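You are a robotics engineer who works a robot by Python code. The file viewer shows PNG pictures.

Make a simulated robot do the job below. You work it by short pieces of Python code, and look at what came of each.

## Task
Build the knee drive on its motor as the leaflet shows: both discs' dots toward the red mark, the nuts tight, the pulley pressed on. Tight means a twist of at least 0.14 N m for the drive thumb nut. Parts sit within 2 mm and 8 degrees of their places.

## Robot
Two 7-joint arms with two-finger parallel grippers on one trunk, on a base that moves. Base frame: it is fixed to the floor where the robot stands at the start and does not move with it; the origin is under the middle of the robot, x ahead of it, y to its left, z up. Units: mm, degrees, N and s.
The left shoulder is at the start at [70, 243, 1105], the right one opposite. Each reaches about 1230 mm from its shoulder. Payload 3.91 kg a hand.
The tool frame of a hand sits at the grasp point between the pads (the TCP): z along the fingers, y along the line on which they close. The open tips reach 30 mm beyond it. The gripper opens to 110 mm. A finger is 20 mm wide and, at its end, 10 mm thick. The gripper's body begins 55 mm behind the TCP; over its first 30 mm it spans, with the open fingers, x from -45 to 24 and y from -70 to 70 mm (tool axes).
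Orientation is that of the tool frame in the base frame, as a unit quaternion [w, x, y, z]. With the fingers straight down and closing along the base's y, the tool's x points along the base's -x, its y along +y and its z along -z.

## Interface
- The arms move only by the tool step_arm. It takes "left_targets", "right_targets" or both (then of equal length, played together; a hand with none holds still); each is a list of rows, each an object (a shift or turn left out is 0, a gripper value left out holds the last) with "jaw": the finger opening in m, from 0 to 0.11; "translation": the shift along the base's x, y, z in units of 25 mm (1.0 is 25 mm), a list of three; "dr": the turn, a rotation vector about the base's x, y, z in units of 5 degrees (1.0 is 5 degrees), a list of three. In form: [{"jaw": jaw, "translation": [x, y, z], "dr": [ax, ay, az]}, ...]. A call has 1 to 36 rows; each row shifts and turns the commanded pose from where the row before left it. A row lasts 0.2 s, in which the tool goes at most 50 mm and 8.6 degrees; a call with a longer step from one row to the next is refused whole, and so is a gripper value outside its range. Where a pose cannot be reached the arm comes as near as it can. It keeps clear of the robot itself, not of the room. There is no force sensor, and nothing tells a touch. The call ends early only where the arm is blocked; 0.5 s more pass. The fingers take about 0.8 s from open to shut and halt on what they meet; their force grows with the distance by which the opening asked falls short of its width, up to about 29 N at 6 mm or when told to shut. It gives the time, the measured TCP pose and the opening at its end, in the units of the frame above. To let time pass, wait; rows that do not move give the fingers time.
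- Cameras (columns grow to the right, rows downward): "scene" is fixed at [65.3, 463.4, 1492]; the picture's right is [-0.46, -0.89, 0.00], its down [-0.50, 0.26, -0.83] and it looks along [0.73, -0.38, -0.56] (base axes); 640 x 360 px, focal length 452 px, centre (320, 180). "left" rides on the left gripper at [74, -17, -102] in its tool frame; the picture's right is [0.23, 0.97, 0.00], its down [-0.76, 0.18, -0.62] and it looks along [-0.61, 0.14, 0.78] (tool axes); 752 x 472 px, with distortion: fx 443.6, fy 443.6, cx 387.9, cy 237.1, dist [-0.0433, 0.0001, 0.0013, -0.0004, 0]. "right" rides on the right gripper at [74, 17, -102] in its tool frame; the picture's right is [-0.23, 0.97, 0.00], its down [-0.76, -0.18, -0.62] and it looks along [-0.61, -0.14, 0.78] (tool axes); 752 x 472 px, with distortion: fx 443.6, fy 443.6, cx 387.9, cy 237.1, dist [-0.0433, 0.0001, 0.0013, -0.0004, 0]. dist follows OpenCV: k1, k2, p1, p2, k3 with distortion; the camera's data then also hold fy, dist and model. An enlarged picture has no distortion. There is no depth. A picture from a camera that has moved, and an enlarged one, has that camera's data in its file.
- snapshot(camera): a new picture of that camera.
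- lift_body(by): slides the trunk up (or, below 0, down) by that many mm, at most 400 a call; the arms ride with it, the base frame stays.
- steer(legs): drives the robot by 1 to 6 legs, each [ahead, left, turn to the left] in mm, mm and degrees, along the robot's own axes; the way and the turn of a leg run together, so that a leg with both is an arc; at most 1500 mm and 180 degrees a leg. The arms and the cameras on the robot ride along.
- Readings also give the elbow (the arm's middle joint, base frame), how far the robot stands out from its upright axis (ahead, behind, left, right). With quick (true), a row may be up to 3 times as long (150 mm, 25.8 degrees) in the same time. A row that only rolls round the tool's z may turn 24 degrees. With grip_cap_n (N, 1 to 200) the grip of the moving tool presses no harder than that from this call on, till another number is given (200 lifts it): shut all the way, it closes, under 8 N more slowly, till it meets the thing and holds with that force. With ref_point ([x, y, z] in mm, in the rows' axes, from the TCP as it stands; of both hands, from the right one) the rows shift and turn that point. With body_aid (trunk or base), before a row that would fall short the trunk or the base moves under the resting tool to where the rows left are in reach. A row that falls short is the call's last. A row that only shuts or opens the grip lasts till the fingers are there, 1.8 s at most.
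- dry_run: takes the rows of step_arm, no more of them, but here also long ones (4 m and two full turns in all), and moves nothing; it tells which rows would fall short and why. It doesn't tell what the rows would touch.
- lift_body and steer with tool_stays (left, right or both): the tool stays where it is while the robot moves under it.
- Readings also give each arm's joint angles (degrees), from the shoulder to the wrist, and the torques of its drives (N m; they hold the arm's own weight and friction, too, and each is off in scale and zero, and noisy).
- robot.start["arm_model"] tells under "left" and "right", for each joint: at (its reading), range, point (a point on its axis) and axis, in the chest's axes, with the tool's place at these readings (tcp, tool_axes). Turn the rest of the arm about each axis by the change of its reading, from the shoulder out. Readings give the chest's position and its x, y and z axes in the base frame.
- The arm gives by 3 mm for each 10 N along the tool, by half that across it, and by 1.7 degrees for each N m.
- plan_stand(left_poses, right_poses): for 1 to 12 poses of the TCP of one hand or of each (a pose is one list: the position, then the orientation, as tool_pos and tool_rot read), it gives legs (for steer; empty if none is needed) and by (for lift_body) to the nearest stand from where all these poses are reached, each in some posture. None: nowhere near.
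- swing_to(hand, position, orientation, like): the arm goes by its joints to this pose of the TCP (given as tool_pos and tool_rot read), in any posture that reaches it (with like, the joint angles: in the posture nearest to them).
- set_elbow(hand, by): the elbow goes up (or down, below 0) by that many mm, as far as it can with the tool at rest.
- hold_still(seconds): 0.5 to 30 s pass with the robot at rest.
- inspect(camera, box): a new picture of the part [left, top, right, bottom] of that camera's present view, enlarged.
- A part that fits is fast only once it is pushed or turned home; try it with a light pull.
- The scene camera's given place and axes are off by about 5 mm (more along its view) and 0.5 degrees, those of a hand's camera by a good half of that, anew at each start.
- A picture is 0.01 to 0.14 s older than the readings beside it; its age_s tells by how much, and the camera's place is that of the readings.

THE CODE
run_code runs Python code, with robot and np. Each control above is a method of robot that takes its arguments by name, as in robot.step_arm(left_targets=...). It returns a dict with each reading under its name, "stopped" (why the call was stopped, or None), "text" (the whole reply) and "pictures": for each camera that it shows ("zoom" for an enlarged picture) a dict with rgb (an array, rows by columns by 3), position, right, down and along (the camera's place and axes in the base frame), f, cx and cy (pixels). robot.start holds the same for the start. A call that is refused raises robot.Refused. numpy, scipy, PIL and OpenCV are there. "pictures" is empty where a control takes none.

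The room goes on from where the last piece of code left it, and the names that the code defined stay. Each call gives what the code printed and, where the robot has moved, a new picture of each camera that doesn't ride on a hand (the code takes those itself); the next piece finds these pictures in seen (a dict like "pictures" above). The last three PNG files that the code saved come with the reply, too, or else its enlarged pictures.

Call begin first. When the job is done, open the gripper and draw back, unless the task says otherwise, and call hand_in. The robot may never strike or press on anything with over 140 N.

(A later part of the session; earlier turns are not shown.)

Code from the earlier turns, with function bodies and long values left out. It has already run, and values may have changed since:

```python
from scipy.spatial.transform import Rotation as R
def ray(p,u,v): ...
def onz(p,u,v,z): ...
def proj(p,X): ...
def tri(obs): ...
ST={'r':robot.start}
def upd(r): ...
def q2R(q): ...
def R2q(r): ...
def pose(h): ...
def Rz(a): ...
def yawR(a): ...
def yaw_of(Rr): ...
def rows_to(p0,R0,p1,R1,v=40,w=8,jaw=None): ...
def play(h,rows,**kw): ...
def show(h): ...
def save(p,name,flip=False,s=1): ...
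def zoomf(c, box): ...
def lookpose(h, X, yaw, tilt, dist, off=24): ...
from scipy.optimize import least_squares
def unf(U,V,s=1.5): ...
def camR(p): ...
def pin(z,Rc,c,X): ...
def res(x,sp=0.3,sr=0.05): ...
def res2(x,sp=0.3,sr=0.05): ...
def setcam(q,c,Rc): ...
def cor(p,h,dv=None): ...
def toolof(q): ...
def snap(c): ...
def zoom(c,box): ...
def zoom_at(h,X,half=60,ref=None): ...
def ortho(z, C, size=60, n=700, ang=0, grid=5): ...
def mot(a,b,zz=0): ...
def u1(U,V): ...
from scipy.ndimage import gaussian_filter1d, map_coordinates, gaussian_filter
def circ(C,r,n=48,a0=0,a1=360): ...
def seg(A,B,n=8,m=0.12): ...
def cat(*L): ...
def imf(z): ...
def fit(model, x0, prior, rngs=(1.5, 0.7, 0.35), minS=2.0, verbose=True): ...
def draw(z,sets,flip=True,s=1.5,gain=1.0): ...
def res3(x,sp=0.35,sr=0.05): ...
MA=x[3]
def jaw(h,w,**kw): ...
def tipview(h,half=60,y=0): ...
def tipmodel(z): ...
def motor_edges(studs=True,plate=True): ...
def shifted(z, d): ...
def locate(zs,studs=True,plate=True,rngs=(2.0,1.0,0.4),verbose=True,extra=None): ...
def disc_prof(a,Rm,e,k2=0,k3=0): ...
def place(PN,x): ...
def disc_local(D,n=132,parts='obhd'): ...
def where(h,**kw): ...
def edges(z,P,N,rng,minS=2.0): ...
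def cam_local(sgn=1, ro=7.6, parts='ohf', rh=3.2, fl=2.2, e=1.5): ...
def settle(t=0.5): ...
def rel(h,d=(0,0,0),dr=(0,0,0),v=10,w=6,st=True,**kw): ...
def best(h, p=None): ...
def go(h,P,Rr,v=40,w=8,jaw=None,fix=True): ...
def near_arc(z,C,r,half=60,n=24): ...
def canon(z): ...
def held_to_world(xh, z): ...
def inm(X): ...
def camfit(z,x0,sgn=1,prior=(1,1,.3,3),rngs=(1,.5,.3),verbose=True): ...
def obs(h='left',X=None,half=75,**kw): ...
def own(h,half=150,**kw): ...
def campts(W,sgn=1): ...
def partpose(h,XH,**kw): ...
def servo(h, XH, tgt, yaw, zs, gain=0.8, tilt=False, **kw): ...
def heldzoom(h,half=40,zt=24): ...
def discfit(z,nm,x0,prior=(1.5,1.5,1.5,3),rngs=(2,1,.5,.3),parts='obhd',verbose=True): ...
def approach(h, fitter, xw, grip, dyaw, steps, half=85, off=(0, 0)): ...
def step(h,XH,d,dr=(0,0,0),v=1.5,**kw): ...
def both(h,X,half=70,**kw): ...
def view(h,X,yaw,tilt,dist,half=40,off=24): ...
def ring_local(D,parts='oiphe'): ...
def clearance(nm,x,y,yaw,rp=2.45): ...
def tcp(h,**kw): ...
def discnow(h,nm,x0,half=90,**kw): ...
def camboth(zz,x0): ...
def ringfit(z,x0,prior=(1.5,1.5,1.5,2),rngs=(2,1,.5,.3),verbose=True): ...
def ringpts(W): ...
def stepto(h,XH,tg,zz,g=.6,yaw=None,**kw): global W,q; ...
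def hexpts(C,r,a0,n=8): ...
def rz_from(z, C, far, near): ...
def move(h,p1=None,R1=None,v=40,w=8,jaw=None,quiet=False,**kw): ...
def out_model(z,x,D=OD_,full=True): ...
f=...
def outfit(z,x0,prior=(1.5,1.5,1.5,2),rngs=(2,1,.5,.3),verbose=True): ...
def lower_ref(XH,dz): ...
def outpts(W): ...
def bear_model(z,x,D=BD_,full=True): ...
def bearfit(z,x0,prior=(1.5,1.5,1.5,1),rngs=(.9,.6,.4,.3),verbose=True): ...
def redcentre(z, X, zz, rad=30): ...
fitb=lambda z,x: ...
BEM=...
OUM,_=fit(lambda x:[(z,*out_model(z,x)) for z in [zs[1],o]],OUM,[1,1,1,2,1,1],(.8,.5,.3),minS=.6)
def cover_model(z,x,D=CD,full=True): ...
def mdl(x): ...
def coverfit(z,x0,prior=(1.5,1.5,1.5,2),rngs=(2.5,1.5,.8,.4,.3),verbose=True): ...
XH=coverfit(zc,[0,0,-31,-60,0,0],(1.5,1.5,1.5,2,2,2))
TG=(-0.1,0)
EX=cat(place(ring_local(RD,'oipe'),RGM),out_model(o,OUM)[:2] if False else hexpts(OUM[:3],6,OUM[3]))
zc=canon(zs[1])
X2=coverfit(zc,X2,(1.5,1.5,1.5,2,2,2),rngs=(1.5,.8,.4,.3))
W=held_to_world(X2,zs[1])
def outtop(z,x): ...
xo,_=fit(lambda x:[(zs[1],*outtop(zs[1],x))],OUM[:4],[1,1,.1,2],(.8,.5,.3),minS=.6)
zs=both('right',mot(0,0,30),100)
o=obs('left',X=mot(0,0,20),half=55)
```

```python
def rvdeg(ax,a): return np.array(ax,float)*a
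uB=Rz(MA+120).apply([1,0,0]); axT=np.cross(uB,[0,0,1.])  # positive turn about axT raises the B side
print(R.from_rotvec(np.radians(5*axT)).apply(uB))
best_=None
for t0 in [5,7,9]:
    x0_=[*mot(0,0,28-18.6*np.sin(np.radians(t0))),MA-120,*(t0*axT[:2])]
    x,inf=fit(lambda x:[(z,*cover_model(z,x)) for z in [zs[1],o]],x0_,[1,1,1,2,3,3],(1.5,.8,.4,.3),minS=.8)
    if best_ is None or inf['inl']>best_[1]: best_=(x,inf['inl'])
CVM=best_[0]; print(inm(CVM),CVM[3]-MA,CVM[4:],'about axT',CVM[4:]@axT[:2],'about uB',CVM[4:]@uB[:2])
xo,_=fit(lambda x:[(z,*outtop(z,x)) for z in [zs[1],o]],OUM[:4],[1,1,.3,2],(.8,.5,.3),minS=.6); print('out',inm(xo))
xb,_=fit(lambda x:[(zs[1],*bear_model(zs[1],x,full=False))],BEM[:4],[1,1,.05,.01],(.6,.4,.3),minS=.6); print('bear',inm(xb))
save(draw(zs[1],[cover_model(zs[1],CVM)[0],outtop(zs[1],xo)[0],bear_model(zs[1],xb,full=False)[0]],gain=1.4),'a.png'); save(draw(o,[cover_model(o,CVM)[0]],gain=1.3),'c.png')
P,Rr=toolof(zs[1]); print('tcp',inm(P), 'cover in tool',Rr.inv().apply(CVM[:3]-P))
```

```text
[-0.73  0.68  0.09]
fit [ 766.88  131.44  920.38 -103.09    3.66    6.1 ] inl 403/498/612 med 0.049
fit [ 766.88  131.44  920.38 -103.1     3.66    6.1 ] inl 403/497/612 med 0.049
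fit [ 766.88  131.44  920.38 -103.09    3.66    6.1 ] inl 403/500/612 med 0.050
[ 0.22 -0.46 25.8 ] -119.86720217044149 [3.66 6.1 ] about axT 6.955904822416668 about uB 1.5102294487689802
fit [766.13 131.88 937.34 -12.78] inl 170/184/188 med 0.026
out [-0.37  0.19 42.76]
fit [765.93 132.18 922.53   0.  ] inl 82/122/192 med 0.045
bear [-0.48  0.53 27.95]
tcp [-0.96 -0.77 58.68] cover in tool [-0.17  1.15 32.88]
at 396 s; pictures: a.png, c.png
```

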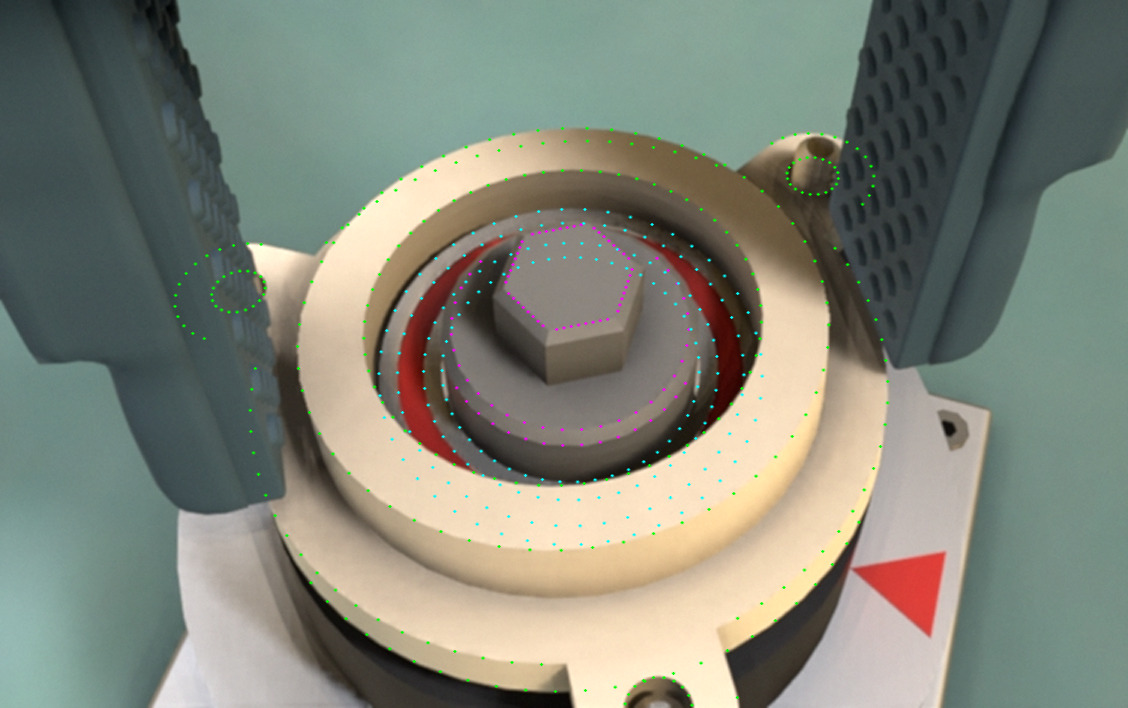

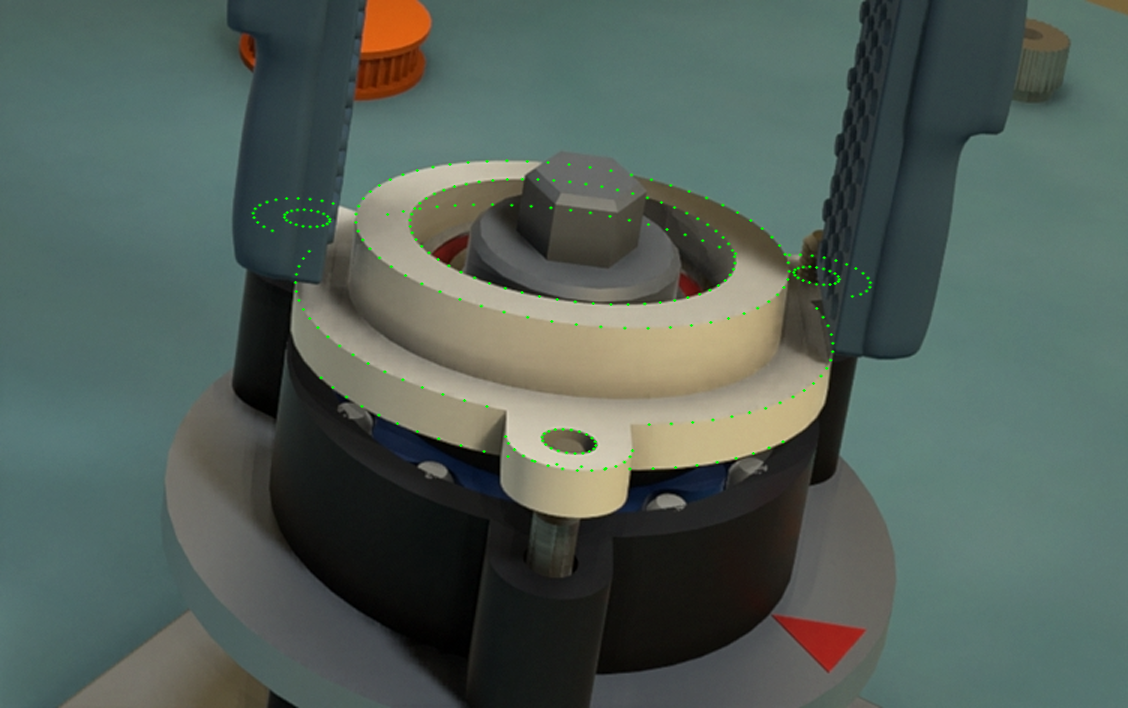

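```python
rel('right',(0,0,32),v=8)
uBm=np.array([np.cos(np.radians(120)),np.sin(np.radians(120))])
go('right',mot(*(-2.5*uBm),85),yawR(MA+30),jaw=24,fix=False)
def tcp(h,depth=27,**kw):
    q=own(h,verbose=False,**kw); P,Rr=toolof(q); tip=P+Rr.apply([0,0,depth]); return inm(tip),yaw_of(Rr)-MA,q
def tipto(h,tg,zz,yaw=None,g=.8,v=4,**kw):
    m,yw,q=tcp(h,29.5,**kw)
    rel(h,Rz(MA).apply([g*(tg[0]-m[0]),g*(tg[1]-m[1]),zz-m[2]]),(0,0,0 if yaw is None else g*((yaw-yw+180)%360-180)),v=v)
    m,yw,q=tcp(h,29.5,**kw); print('tip',m,'yaw %.2f'%yw); return m,q
m,q=tipto('right',-2.5*uBm,46,30)
m,q=tipto('right',-2.5*uBm,38.6,30)
def state(h='right',oh='left'):
    global CVM,xo,xb,zs,o
    zs=both(h,mot(0,0,30),100,verbose=False); o=obs(oh,X=mot(0,0,20),half=55,verbose=False)
    CVM,_=fit(lambda x:[(z,*cover_model(z,x)) for z in [zs[1],o]],CVM,[1,1,1,2,3,3],(1.5,.8,.4,.3),minS=.8,verbose=False)
    xo,_=fit(lambda x:[(z,*outtop(z,x)) for z in [zs[1],o]],xo,[1,1,.3,2],(.8,.5,.3),minS=.6,verbose=False)
    xb,i=fit(lambda x:[(zs[1],*bear_model(zs[1],x,full=False))],xb,[1,1,.05,.01],(.8,.5,.3),minS=.6,verbose=False)
    print('cover',inm(CVM),'tiltB %.2f side %.2f'%(CVM[4:]@axT[:2],CVM[4:]@uB[:2]),'| out',inm(xo),'| bear',inm(xb),i['inl'],'alongB: cover %.2f out %.2f bear %.2f'%tuple(inm(v)[:2]@uBm for v in (CVM,xo,xb)))
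    save(draw(zs[1],[cover_model(zs[1],CVM)[0],outtop(zs[1],xo)[0],bear_model(zs[1],xb,full=False)[0]],gain=1.4),'a.png'); save(draw(o,[cover_model(o,CVM)[0]],gain=1.3),'c.png')
state(); print(m[:2]@uBm)
```

```text
right t 401.5 [769.5 130.1 980.2] yaw 46.7 zax [-0.006, -0.002, -1.0] w 24.4 J [93.5, 17.4, -86.1, 104.9, -85.7, 93.9, -138.9]
tip [ 0.4  -1.86 45.92] yaw 29.82
tip [ 1.9  -2.15 38.74] yaw 30.28
cover [ 0.14 -0.33 25.86] tiltB 6.99 side 1.51 | out [-0.44  0.26 42.74] | bear [-0.6   0.46 27.97] 91 alongB: cover -0.36 out 0.44 bear 0.70
-2.811677019976696
at 404 s; pictures: scene, a.png, c.png
```

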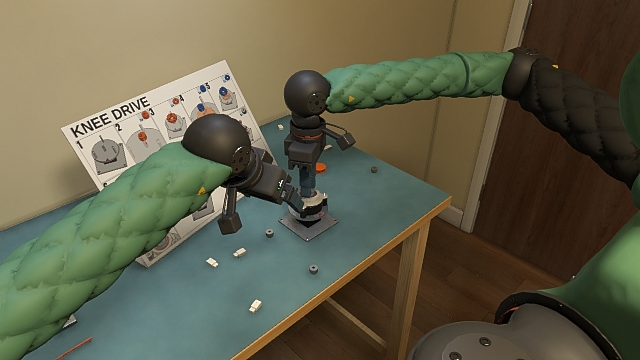

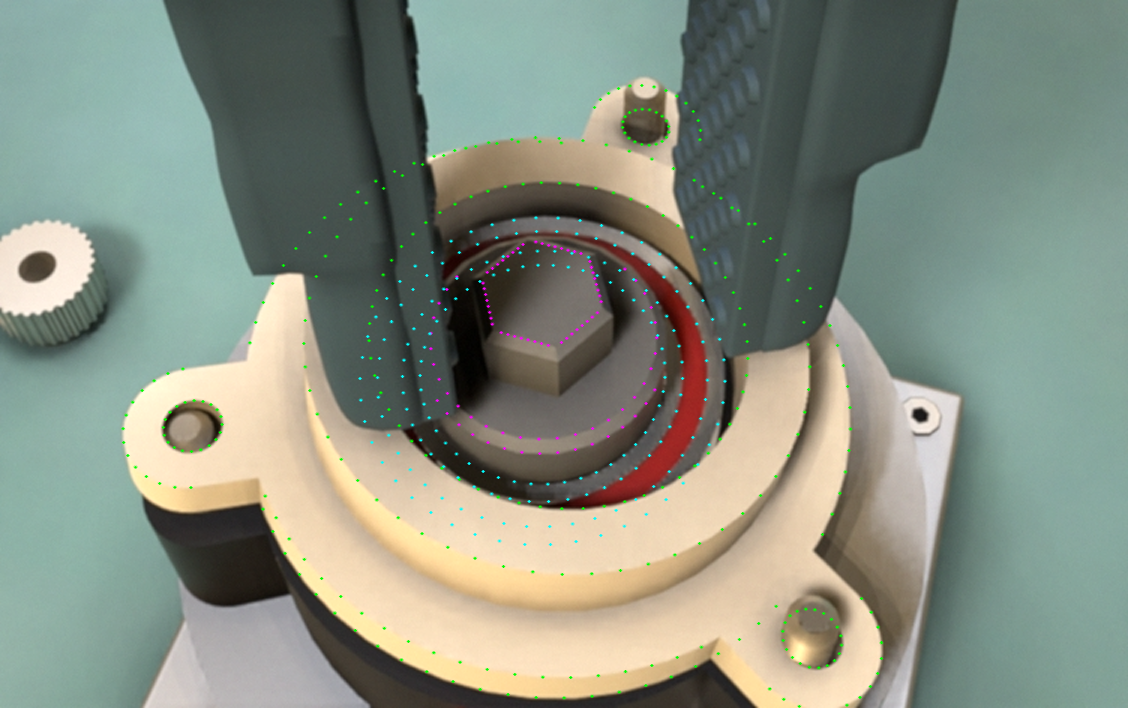

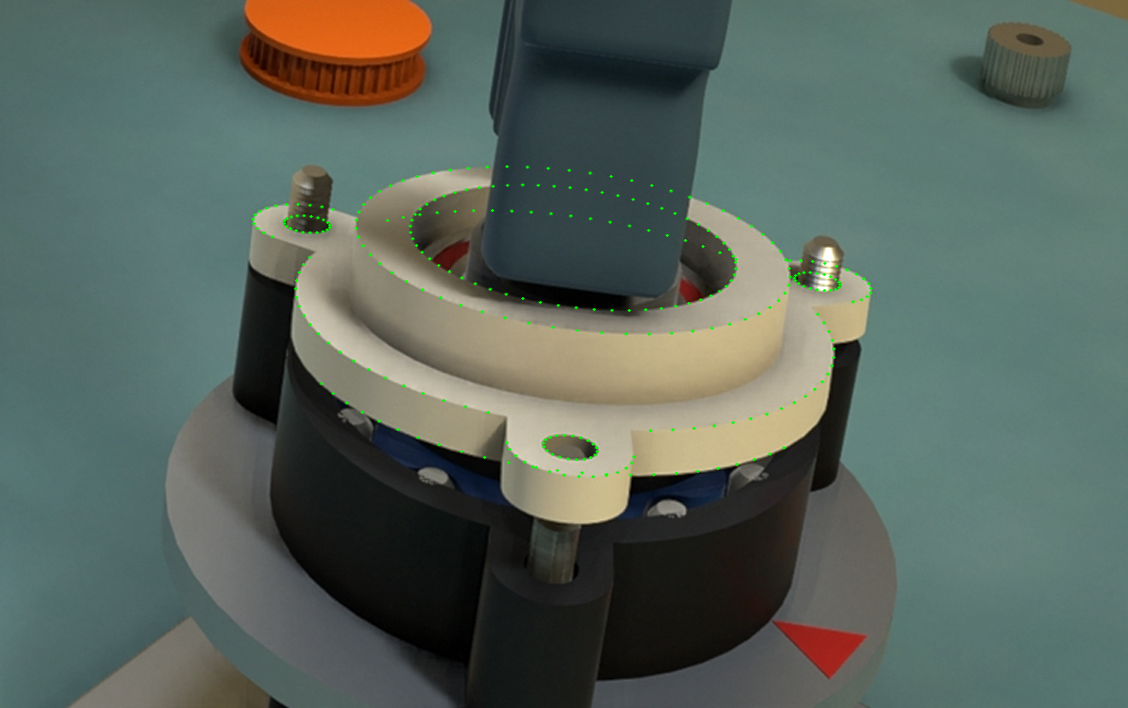

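```python
jaw('right',16.4,grip_cap_n=7); settle(); state(); print(tcp('right',29.5)[0][:2]@uBm)
```

```text
right width 18.0
cover [ 0.25 -0.43 25.86] tiltB 7.18 side 1.55 | out [-0.23  0.11 42.67] | bear [-0.49  0.34 27.99] 78 alongB: cover -0.50 out 0.22 bear 0.54
-2.8493853017779918
at 406 s; pictures: scene, a.png, c.png
```

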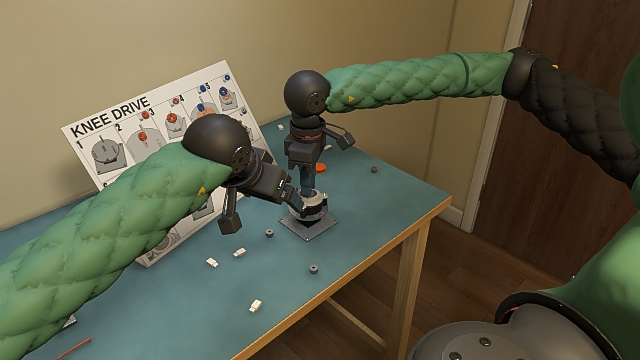

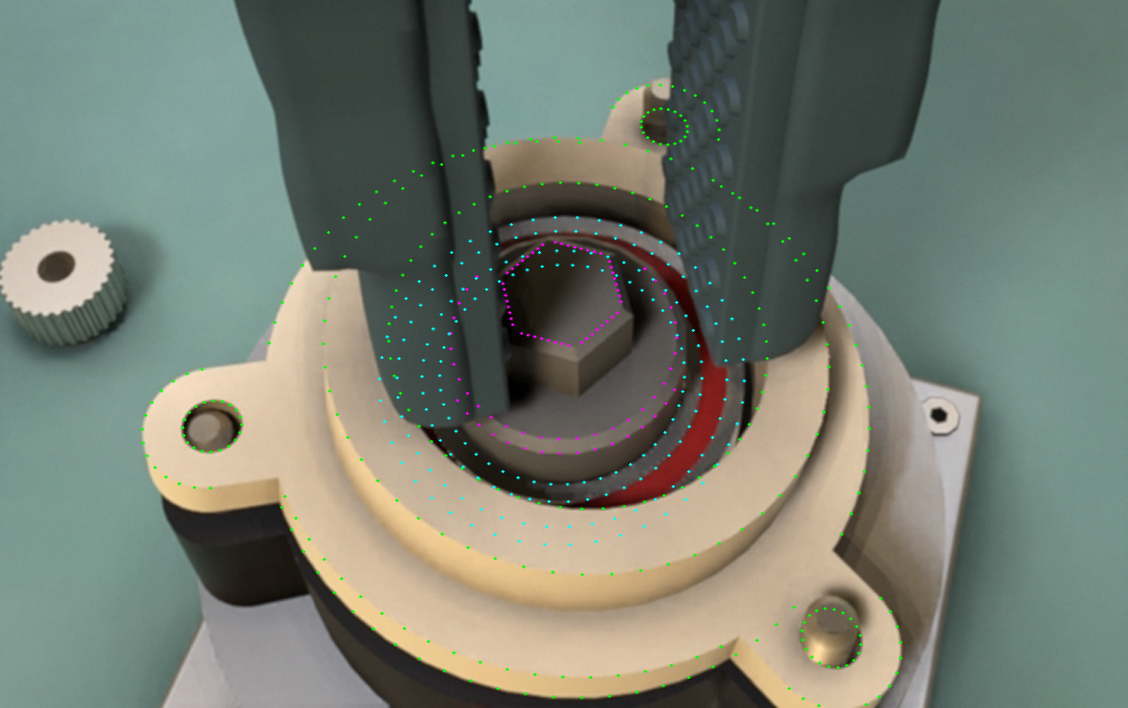

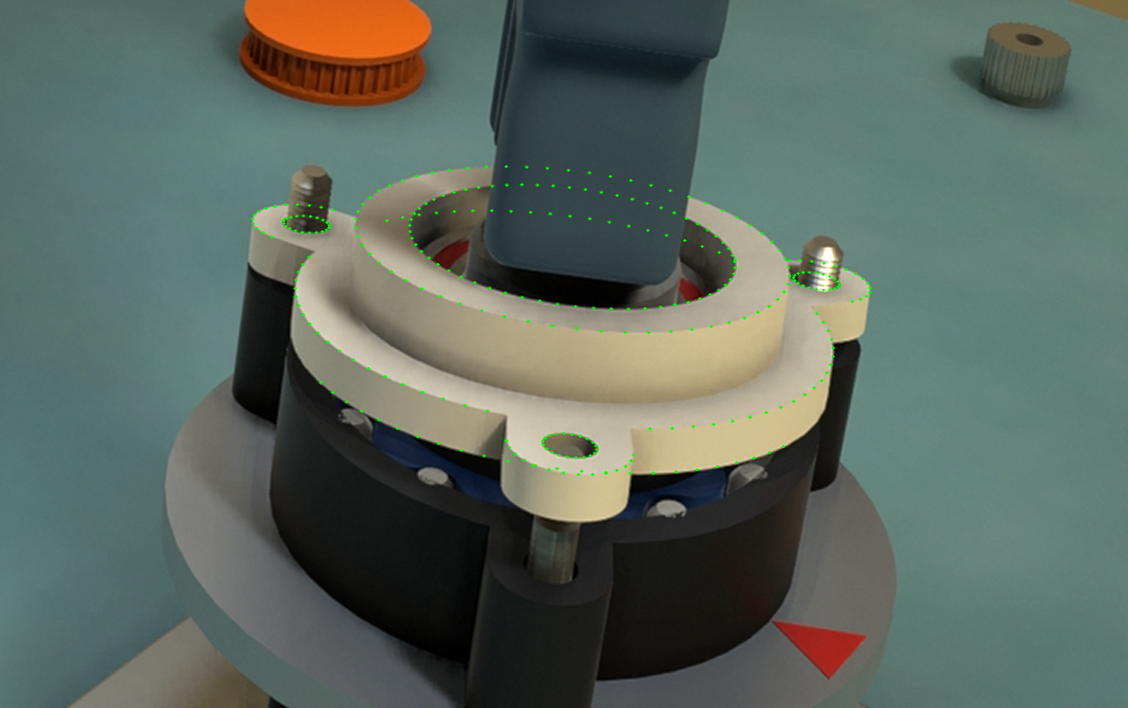

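```python
print(ST['r']['right_width'])
jaw('right',15.6,grip_cap_n=12); settle(); print(ST['r']['right_width']); state(); print(tcp('right',29.5)[0][:2]@uBm)
```

```text
19.7
right width 16.8
19.8
cover [ 0.21 -0.41 25.72] tiltB 6.88 side 1.49 | out [ 0.03 -0.3  42.7 ] | bear [-0.22 -0.05 27.97] 92 alongB: cover -0.46 out -0.27 bear 0.06
-2.3500228349501993
at 407 s; pictures: scene, a.png, c.png
```

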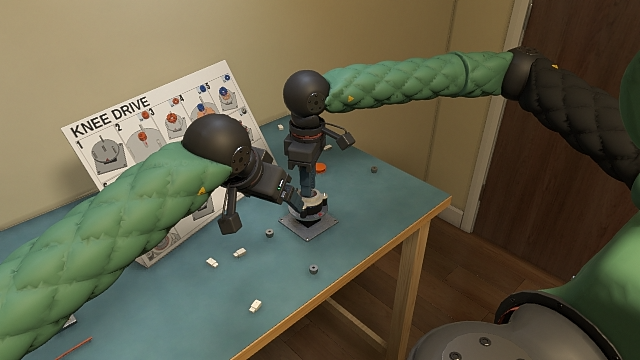

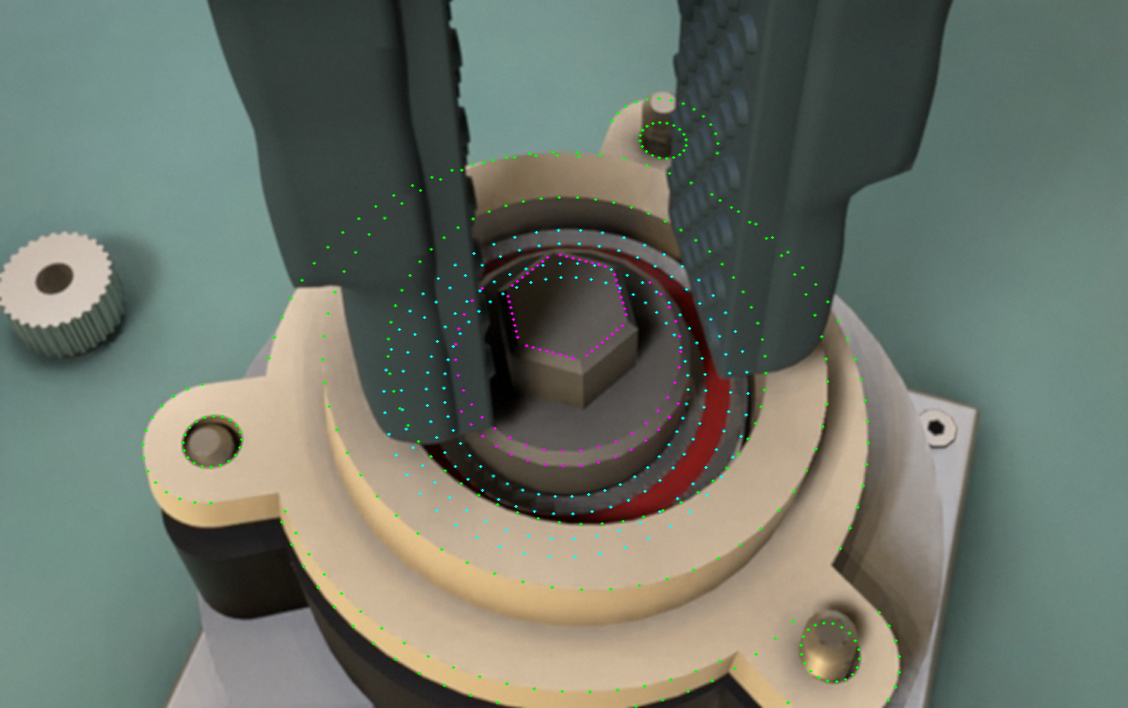

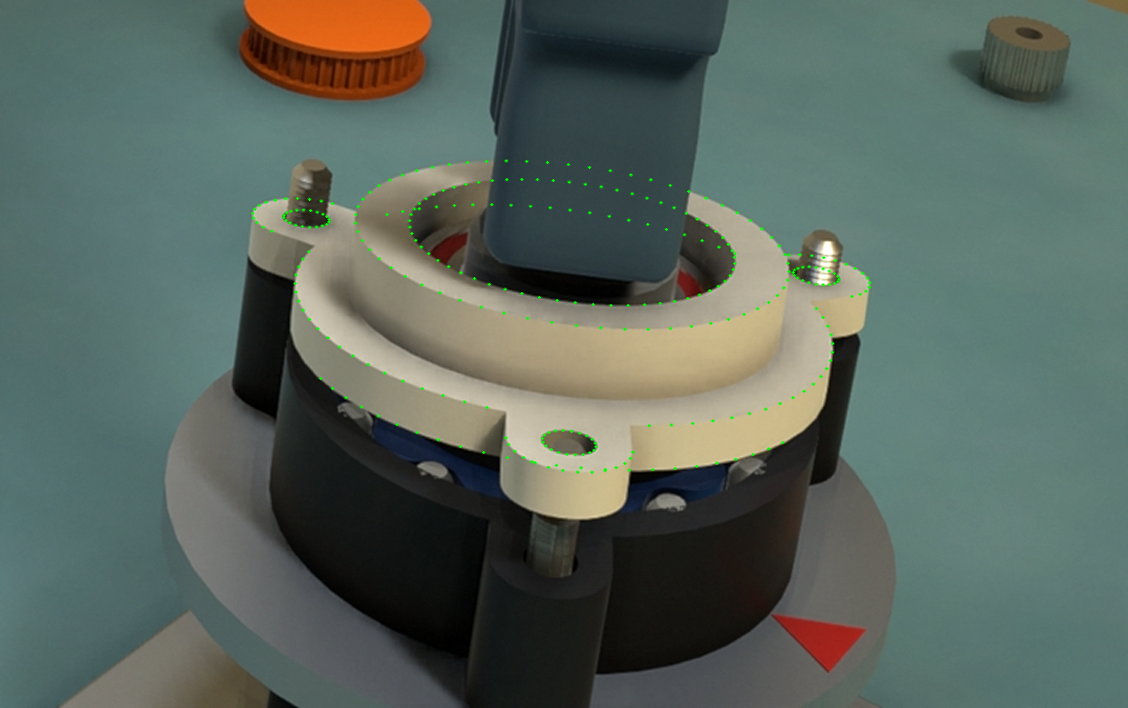

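```python
jaw('right',26,grip_cap_n=200); rel('right',(0,0,18),v=6)
def Rof(x): return R.from_rotvec(np.radians([x[4],x[5],0]))
Rg=Rof(CVM)*yawR(CVM[3]+60)
move('right',mot(0,0,88),yawR(0),jaw=60)
go('right',CVM[:3]-Rg.apply([0,0,52]),Rg,fix=False)
for dep in [38,33,30.9]:
    q=own('right',verbose=False); P,Rr=toolof(q); print('in tool',Rr.inv().apply(CVM[:3]-P),np.degrees((Rg*Rr.inv()).as_rotvec()))
    rel('right',0.9*(CVM[:3]-Rg.apply([0,0,dep])-P),0.8*np.degrees((Rg*Rr.inv()).as_rotvec()),v=4)
q=own('right',verbose=False); P,Rr=toolof(q); print('in tool',Rr.inv().apply(CVM[:3]-P),np.degrees((Rg*Rr.inv()).as_rotvec()))
state()
```

```text
right width 26.1
right t 410.5 [765.6 132.7 982.9] yaw -0.1 zax [-0.002, 0.0, -1.0] w 59.9 J [94.4, 17.3, -87.0, 105.2, -85.2, 92.9, -91.8]
right t 412.6 [773.1 127.8 972. ] yaw -43.1 zax [-0.104, 0.063, -0.993] w 59.9 J [92.7, 18.7, -86.5, 103.4, -80.7, 90.4, -51.8]
in tool [ 1.53 -0.14 52.08] [0.19 0.03 0.16]
in tool [-0.28  0.38 39.72] [0.18 0.06 0.12]
in tool [ 0.54  0.46 33.39] [ 0.14 -0.03  0.09]
in tool [ 0.34 -0.72 31.86] [-0.31  0.19 -0.38]
cover [-0.14  0.04 25.53] tiltB 7.04 side 1.85 | out [ 0.1  -0.33 42.87] | bear [ 0.02 -0.09 27.97] 129 alongB: cover 0.10 out -0.34 bear -0.09
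at 417 s; pictures: scene, a.png, c.png
```

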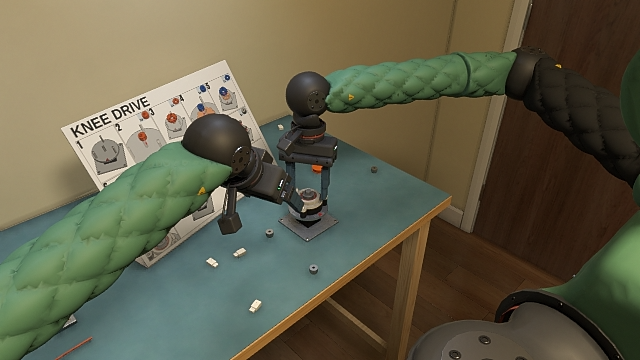

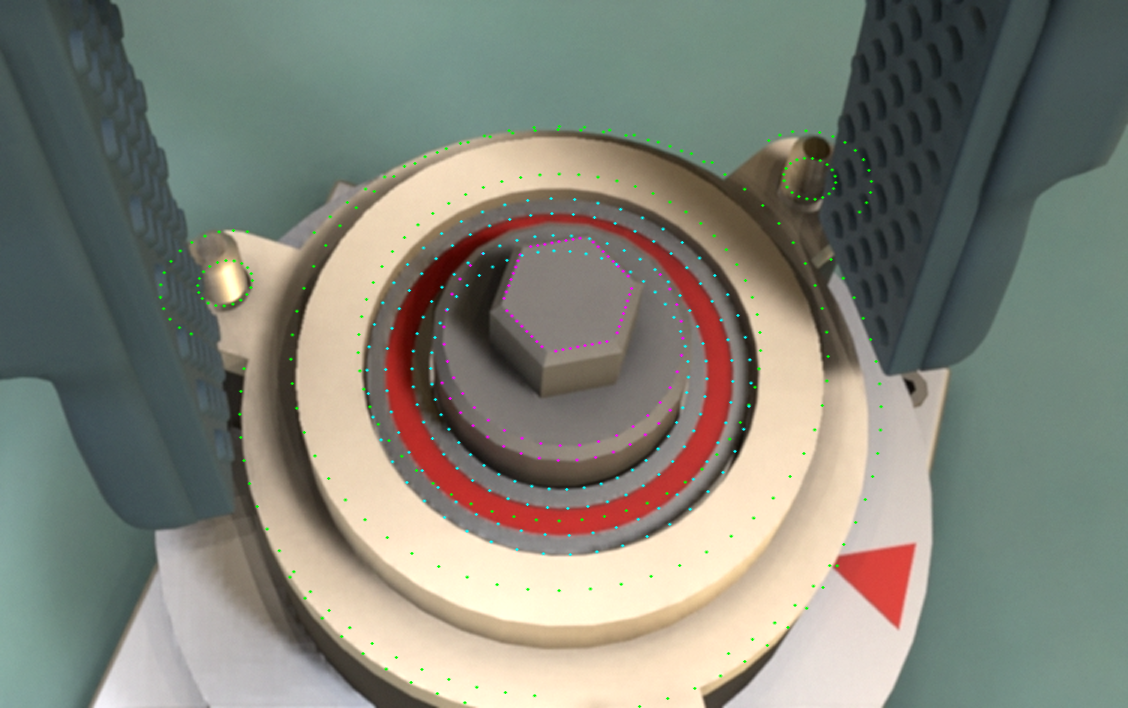

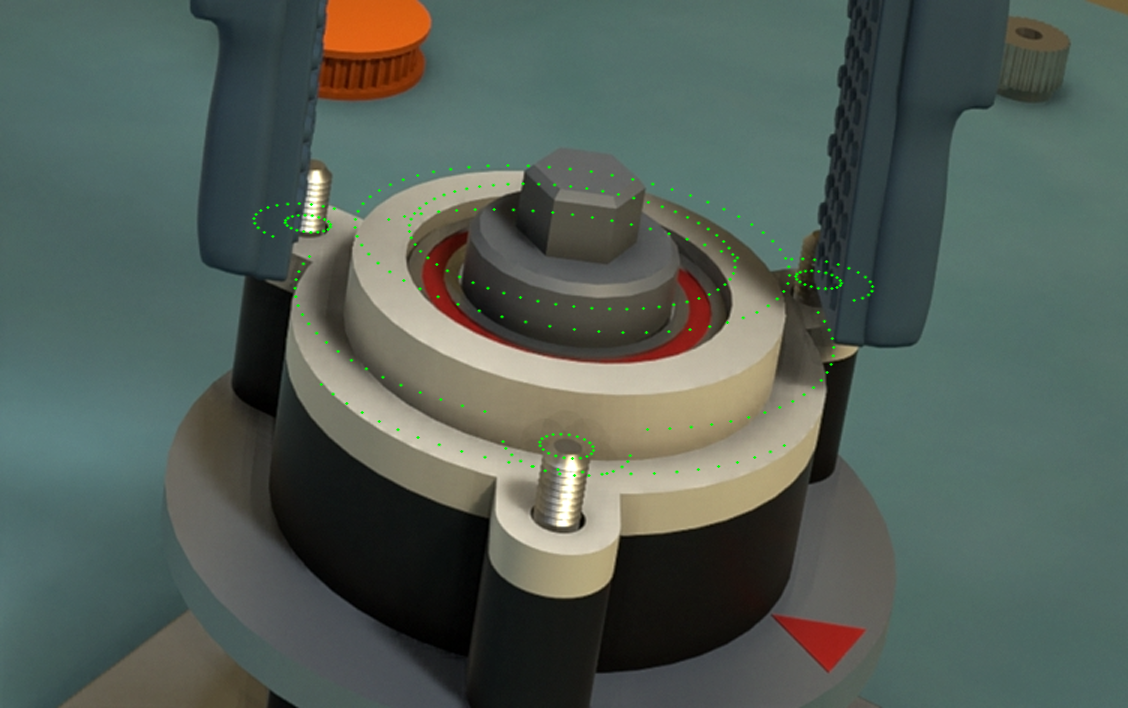

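```python
rel('right',(0,0,40),v=8); go('right',mot(0,0,100),yawR(0),fix=False)
CVM=np.array([*mot(0,0,22),MA-120,0,0]); state(); print(CVM[3]-MA)
N3=np.array([871,-108,862.])
move('right',[820,0,1010],yawR(0),jaw=60)
pn1,zn1=view('right',N3,0,20,190,45)
pn2,zn2=view('right',N3,0,-38,215,42); save(np.hstack([f(zn1),f(zn2)]) if False else np.hstack([np.asarray(zn1['rgb'])[::-1,::-1],np.asarray(zn2['rgb'])[::-1,::-1]]),'b.png')
```

```text
right t 420.4 [767.3 133.3 993.4] yaw -0.5 zax [0.0, 0.0, -1.0] w 59.9 J [94.7, 17.2, -86.1, 105.0, -84.8, 93.7, -91.6]
cover [-0.22  0.24 22.05] tiltB -0.10 side -0.02 | out [ 0.02 -0.31 42.88] | bear [-0.13 -0.11 28.01] 143 alongB: cover 0.31 out -0.28 bear -0.03
-119.80927542856074
right t 421.6 [ 820.7   -0.6 1011.2] yaw 0.1 zax [0.0, 0.0, -1.0] w 59.9 J [95.6, 29.6, -85.3, 106.2, -83.7, 95.5, -103.2]
right t 423.4 [ 893.1 -106.6  928. ] yaw 0.2 zax [-0.344, -0.003, -0.939] w 59.9 J [89.1, 33.4, -87.6, 91.0, -73.8, 102.2, -120.5]
right t 426.0 [ 802.9 -105.1  928. ] yaw 0.1 zax [0.617, 0.004, -0.787] w 59.9 J [90.8, 45.1, -93.5, 128.7, -129.7, 83.7, -93.2]
at 426 s; pictures: scene, a.png, c.png, b.png
```

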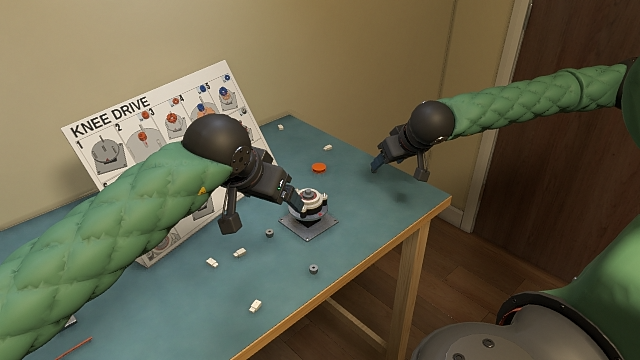

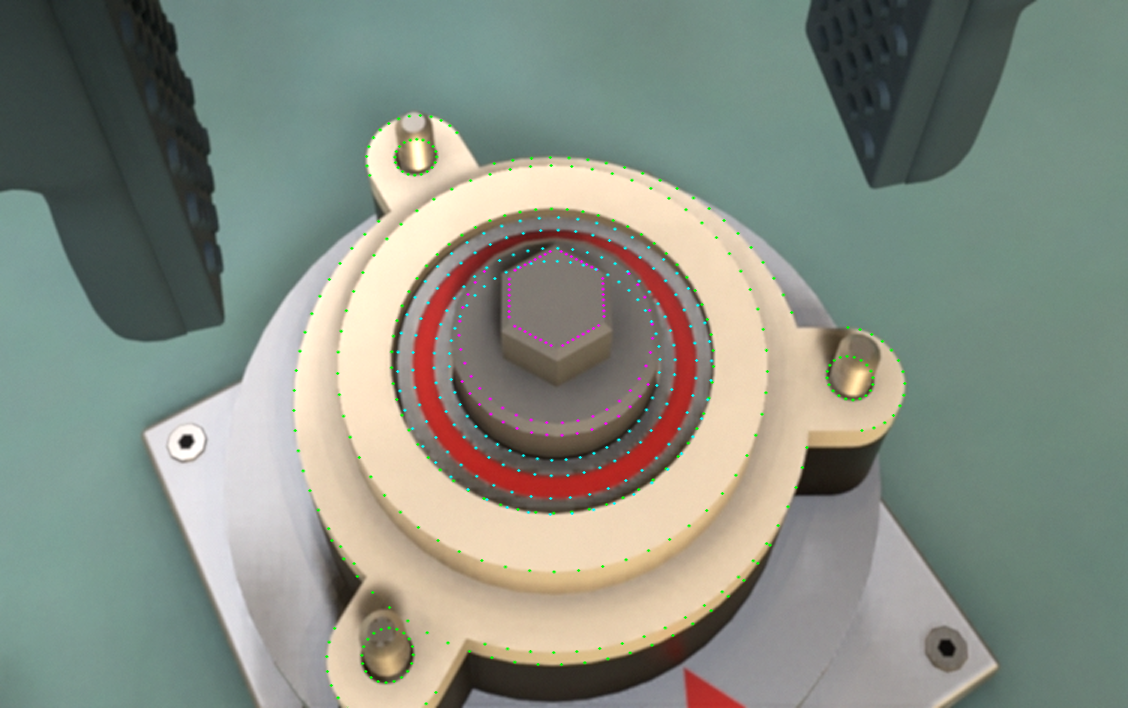

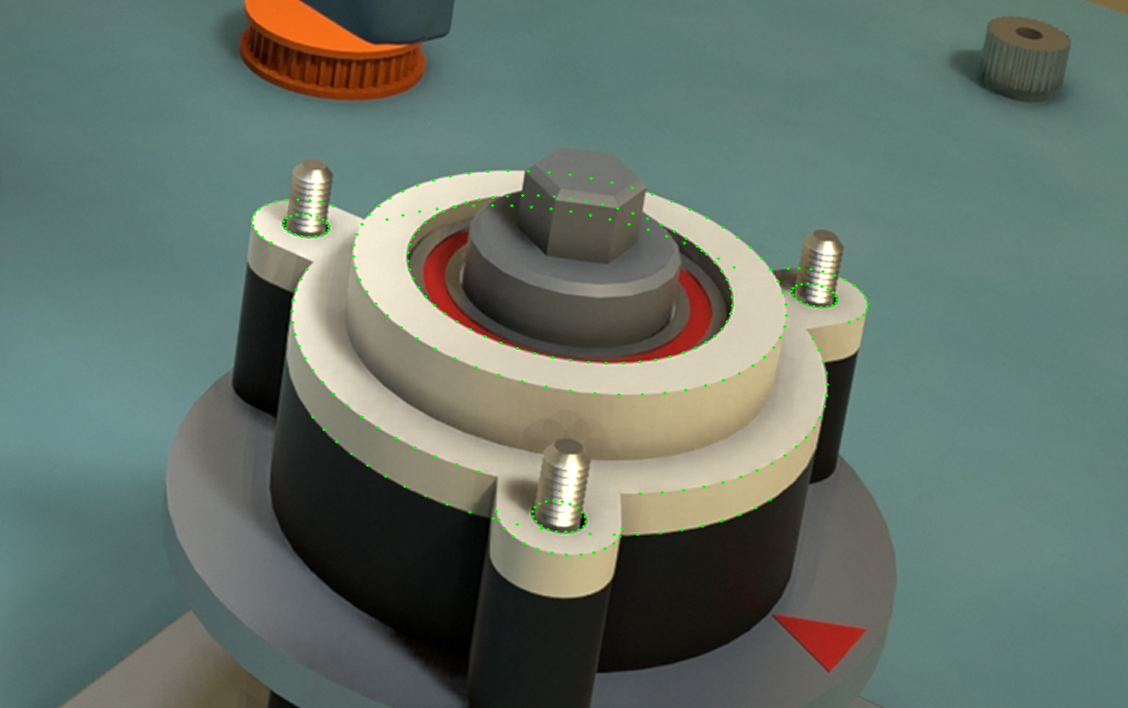

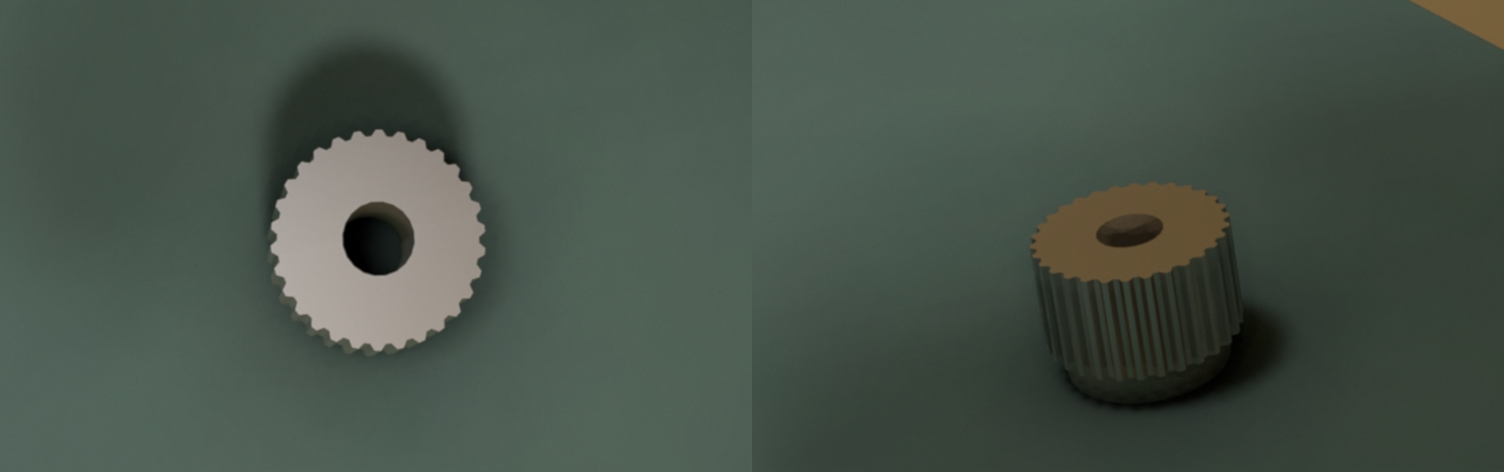

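```python
c,e=tri([(zn1,*u1(378,238)),(zn2,*u1(377,230))]); print(c,e)
ND=dict(rm=8.1,a=.3,rh=2.8)
def nut_local(D=ND,parts='oh'):
    L=[]
    if 'o' in parts:
        a=np.radians(np.arange(32)*11.25); N=np.stack([np.cos(a),np.sin(a),0*a],1); L.append((N*(D['rm']+D['a']),N))
        a=a+np.radians(5.625); N=np.stack([np.cos(a),np.sin(a),0*a],1); L.append((N*(D['rm']-D['a']),N))
    if 'h' in parts: L.append(circ([0,0,0],D['rh'],32))
    return cat(*L)
def knurl_phase(z,C,r=None,arcs=None):
    r=r or ND['rm']; a=np.arange(0,360,.5); P=np.asarray(C[:3])+r*np.stack([np.cos(np.radians(a)),np.sin(np.radians(a)),0*a],1); uv=proj(z,P)
    g=map_coordinates(imf(z).mean(2),[uv[:,1],uv[:,0]],order=1); g=g-gaussian_filter1d(g,20,mode='wrap')
    g=np.clip(g,-3*np.median(np.abs(g)),3*np.median(np.abs(g)))
    sp=np.fft.rfft(g); k=20+np.argmax(np.abs(sp[20:50])); return k,(-np.degrees(np.angle(sp[32]))/32)%11.25,np.abs(sp[32])/np.abs(sp[20:50]).mean()
xh,_=fit(lambda x:[(zn1,*circ([x[0],x[1],c[2]],x[2],32))],[c[0],c[1],2.8],[1,1,1],(1,.6,.3))
C1=np.array([xh[0],xh[1],c[2]])
for r_ in [7.8,8,8.2,8.4]: print(r_,knurl_phase(zn1,C1,r_))
save(ortho(zn1,C1,22,660,0,1),'a.png')
C2=onz(zn2,*u1(377,230),c[2])
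for nm,pt,r_ in [('knurl bottom',(397,379),8.4),('collar bottom',(402,404),7)]:
    def ff(x):
        P,_=near_arc(zn2,C2-[0,0,x[0]],r_,60,400); return [np.linalg.norm(proj(zn2,P)-np.array(u1(*pt)),axis=1).min()]
    print(nm,least_squares(ff,[11.],diff_step=1e-2).x)
save(draw(zn2,[circ(C2,8.4,40)[0],circ(C2-[0,0,10],8.4,40)[0],circ(C2-[0,0,13],7,40)[0]],gain=2),'b.png')
```

```text
[ 870.81 -108.11  862.27] [0.0, 0.0]
fit [ 870.81 -108.11    2.85] inl 32/32/32 med 0.006
7.8 (np.int64(25), np.float32(10.42666), np.float32(0.2606128))
8 (np.int64(30), np.float32(5.998516), np.float32(0.30190825))
8.2 (np.int64(30), np.float32(8.447512), np.float32(0.24083605))
8.4 (np.int64(30), np.float32(9.658493), np.float32(0.20464069))
knurl bottom [9.12]
collar bottom [12.31]
at 426 s; pictures: a.png, b.png
```

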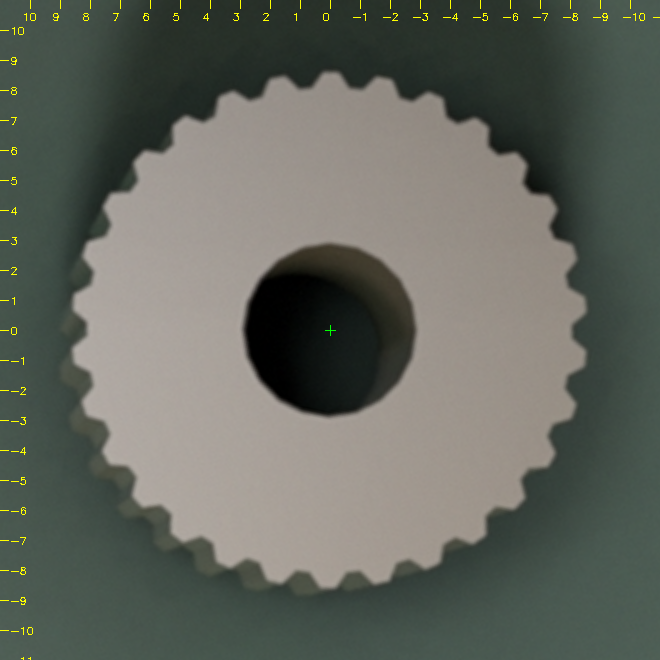

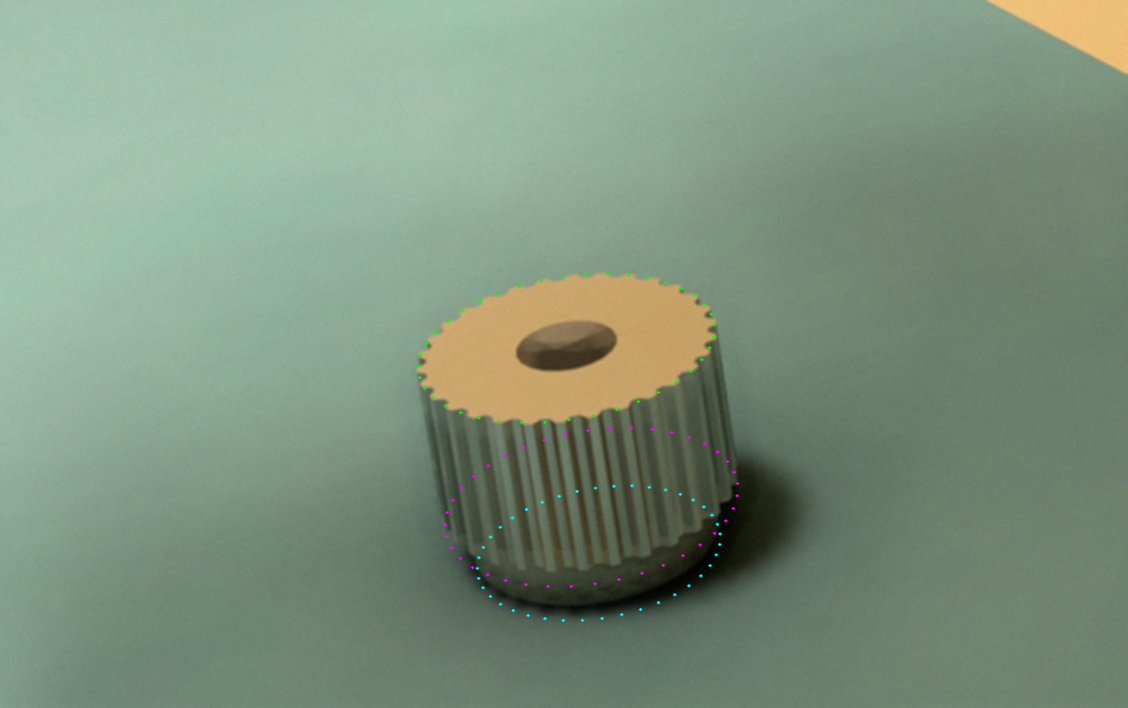

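```python
ND=dict(ro=8.57,ri=8.1,rh=2.85)
def nut_local(D=None,parts='oh'):
    D=D or ND; L=[]
    if 'o' in parts:
        a=np.radians(np.arange(30)*12.); N=np.stack([np.cos(a),np.sin(a),0*a],1); L.append((N*D['ro'],N))
        a=a+np.radians(6); N=np.stack([np.cos(a),np.sin(a),0*a],1); L.append((N*D['ri'],N))
    if 'h' in parts: L.append(circ([0,0,0],D['rh'],36))
    return cat(*L)
def knurl_phase(z,C,r=8.35):
    a=np.arange(0,360,.5); P=np.asarray(C[:3])+r*np.stack([np.cos(np.radians(a)),np.sin(np.radians(a)),0*a],1); uv=proj(z,P)
    im=imf(z); samp=lambda uv:np.stack([map_coordinates(im[...,c],[uv[:,1],uv[:,0]],order=1) for c in range(3)],1)
    uv0=proj(z,np.asarray(C[:3])+7.3*np.stack([np.cos(np.radians(a)),np.sin(np.radians(a)),0*a],1))
    g=-np.linalg.norm(samp(uv)-samp(uv0),axis=1); g=g-gaussian_filter1d(g,16,mode='wrap'); g=np.clip(g,-3*np.median(np.abs(g)),3*np.median(np.abs(g)))
    sp=np.fft.rfft(g); return (-np.degrees(np.angle(sp[30]))/30)%12,np.abs(sp[30])/np.abs(sp[20:50]).mean()
print(knurl_phase(zn1,C1))
x,_=fit(lambda x:[(zn1,*place(nut_local(dict(ro=x[3],ri=x[4],rh=x[5])),np.array([x[0],x[1],C1[2],x[2]])))],[C1[0],C1[1],0,8.57,8.1,2.85],[1,1,1,1,1,1],(.3,.25))
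k=8.5/x[3]; ND=dict(ro=8.5,ri=x[4]*k,rh=x[5]*k); print(ND); NL=nut_local()
def nutfit(z,x0,sz=1.0,verbose=True):
    C=np.array(x0[:3],float)
    x,_=fit(lambda x:[(z,*cat(circ([x[0],x[1],C[2]],ND['rh'],36),circ([x[0],x[1],C[2]],8.3,60)))],C[:2],[2,2],(2.2,1.2,.7),minS=.8,verbose=False); C[:2]=x
    x,_=fit(lambda x:[(z,*circ([x[0],x[1],C[2]],ND['rh'],36))],C[:2],[.5,.5],(.6,.3),minS=.8,verbose=False); C[:2]=x
    ph,sn=knurl_phase(z,C)
    x,i=fit(lambda x:[(z,*place(NL,x))],[*C,ph],[.5,.5,sz,.01],(.4,.3,.25),minS=.8,verbose=verbose); return x
def nutfit_y(yaw,sz=1.0):
    def g(z,x):
        x=nutfit(z,x,sz,verbose=False); x[3]=yaw; return x
    return g
N3=np.array([870.8,-108.1,862.6,0])
move('right',[860,-108,950],yawR(0),jaw=30)
go('right',N3[:3]+[0,0,50],yawR(0),fix=False)
xn,z=approach('right',nutfit_y(0),N3,22.5,0,[12,3,0,None],half=45)
x=nutfit(z,xn); save(draw(z,[place(NL,x)[0]],gain=1.5),'a.png')
```

```text
(np.float32(11.68866), np.float32(21.728893))
fit [ 870.81 -108.1     0.      8.6     8.1     2.85] inl 96/96/96 med 0.005
{'ro': 8.5, 'ri': np.float64(8.007014967762839), 'rh': np.float64(2.8221316401697476)}
right t 428.0 [ 862.8 -110.3  949.6] yaw -0.1 zax [-0.002, 0.0, -1.0] w 30.2 J [92.2, 39.1, -88.0, 105.6, -87.8, 92.5, -113.2]
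right t 429.2 [ 868.4 -104.   912.6] yaw -0.1 zax [-0.002, 0.0, -1.0] w 30.2 J [89.9, 38.4, -89.1, 104.7, -90.2, 90.6, -113.6]
  in tool [-1.67 -2.59 49.43] yaw 0.1513709840904165
  in tool [-0.1  -0.19 34.68] yaw -0.3022028223012415
  in tool [-0.93  0.34 25.92] yaw 0.15882752013242296
  in tool [ 0.04 -0.5  23.6 ] yaw 0.16927050453186043
fit [ 871.13 -108.14  863.74   11.68] inl 94/95/96 med 0.012
at 433 s; pictures: scene, a.png
```

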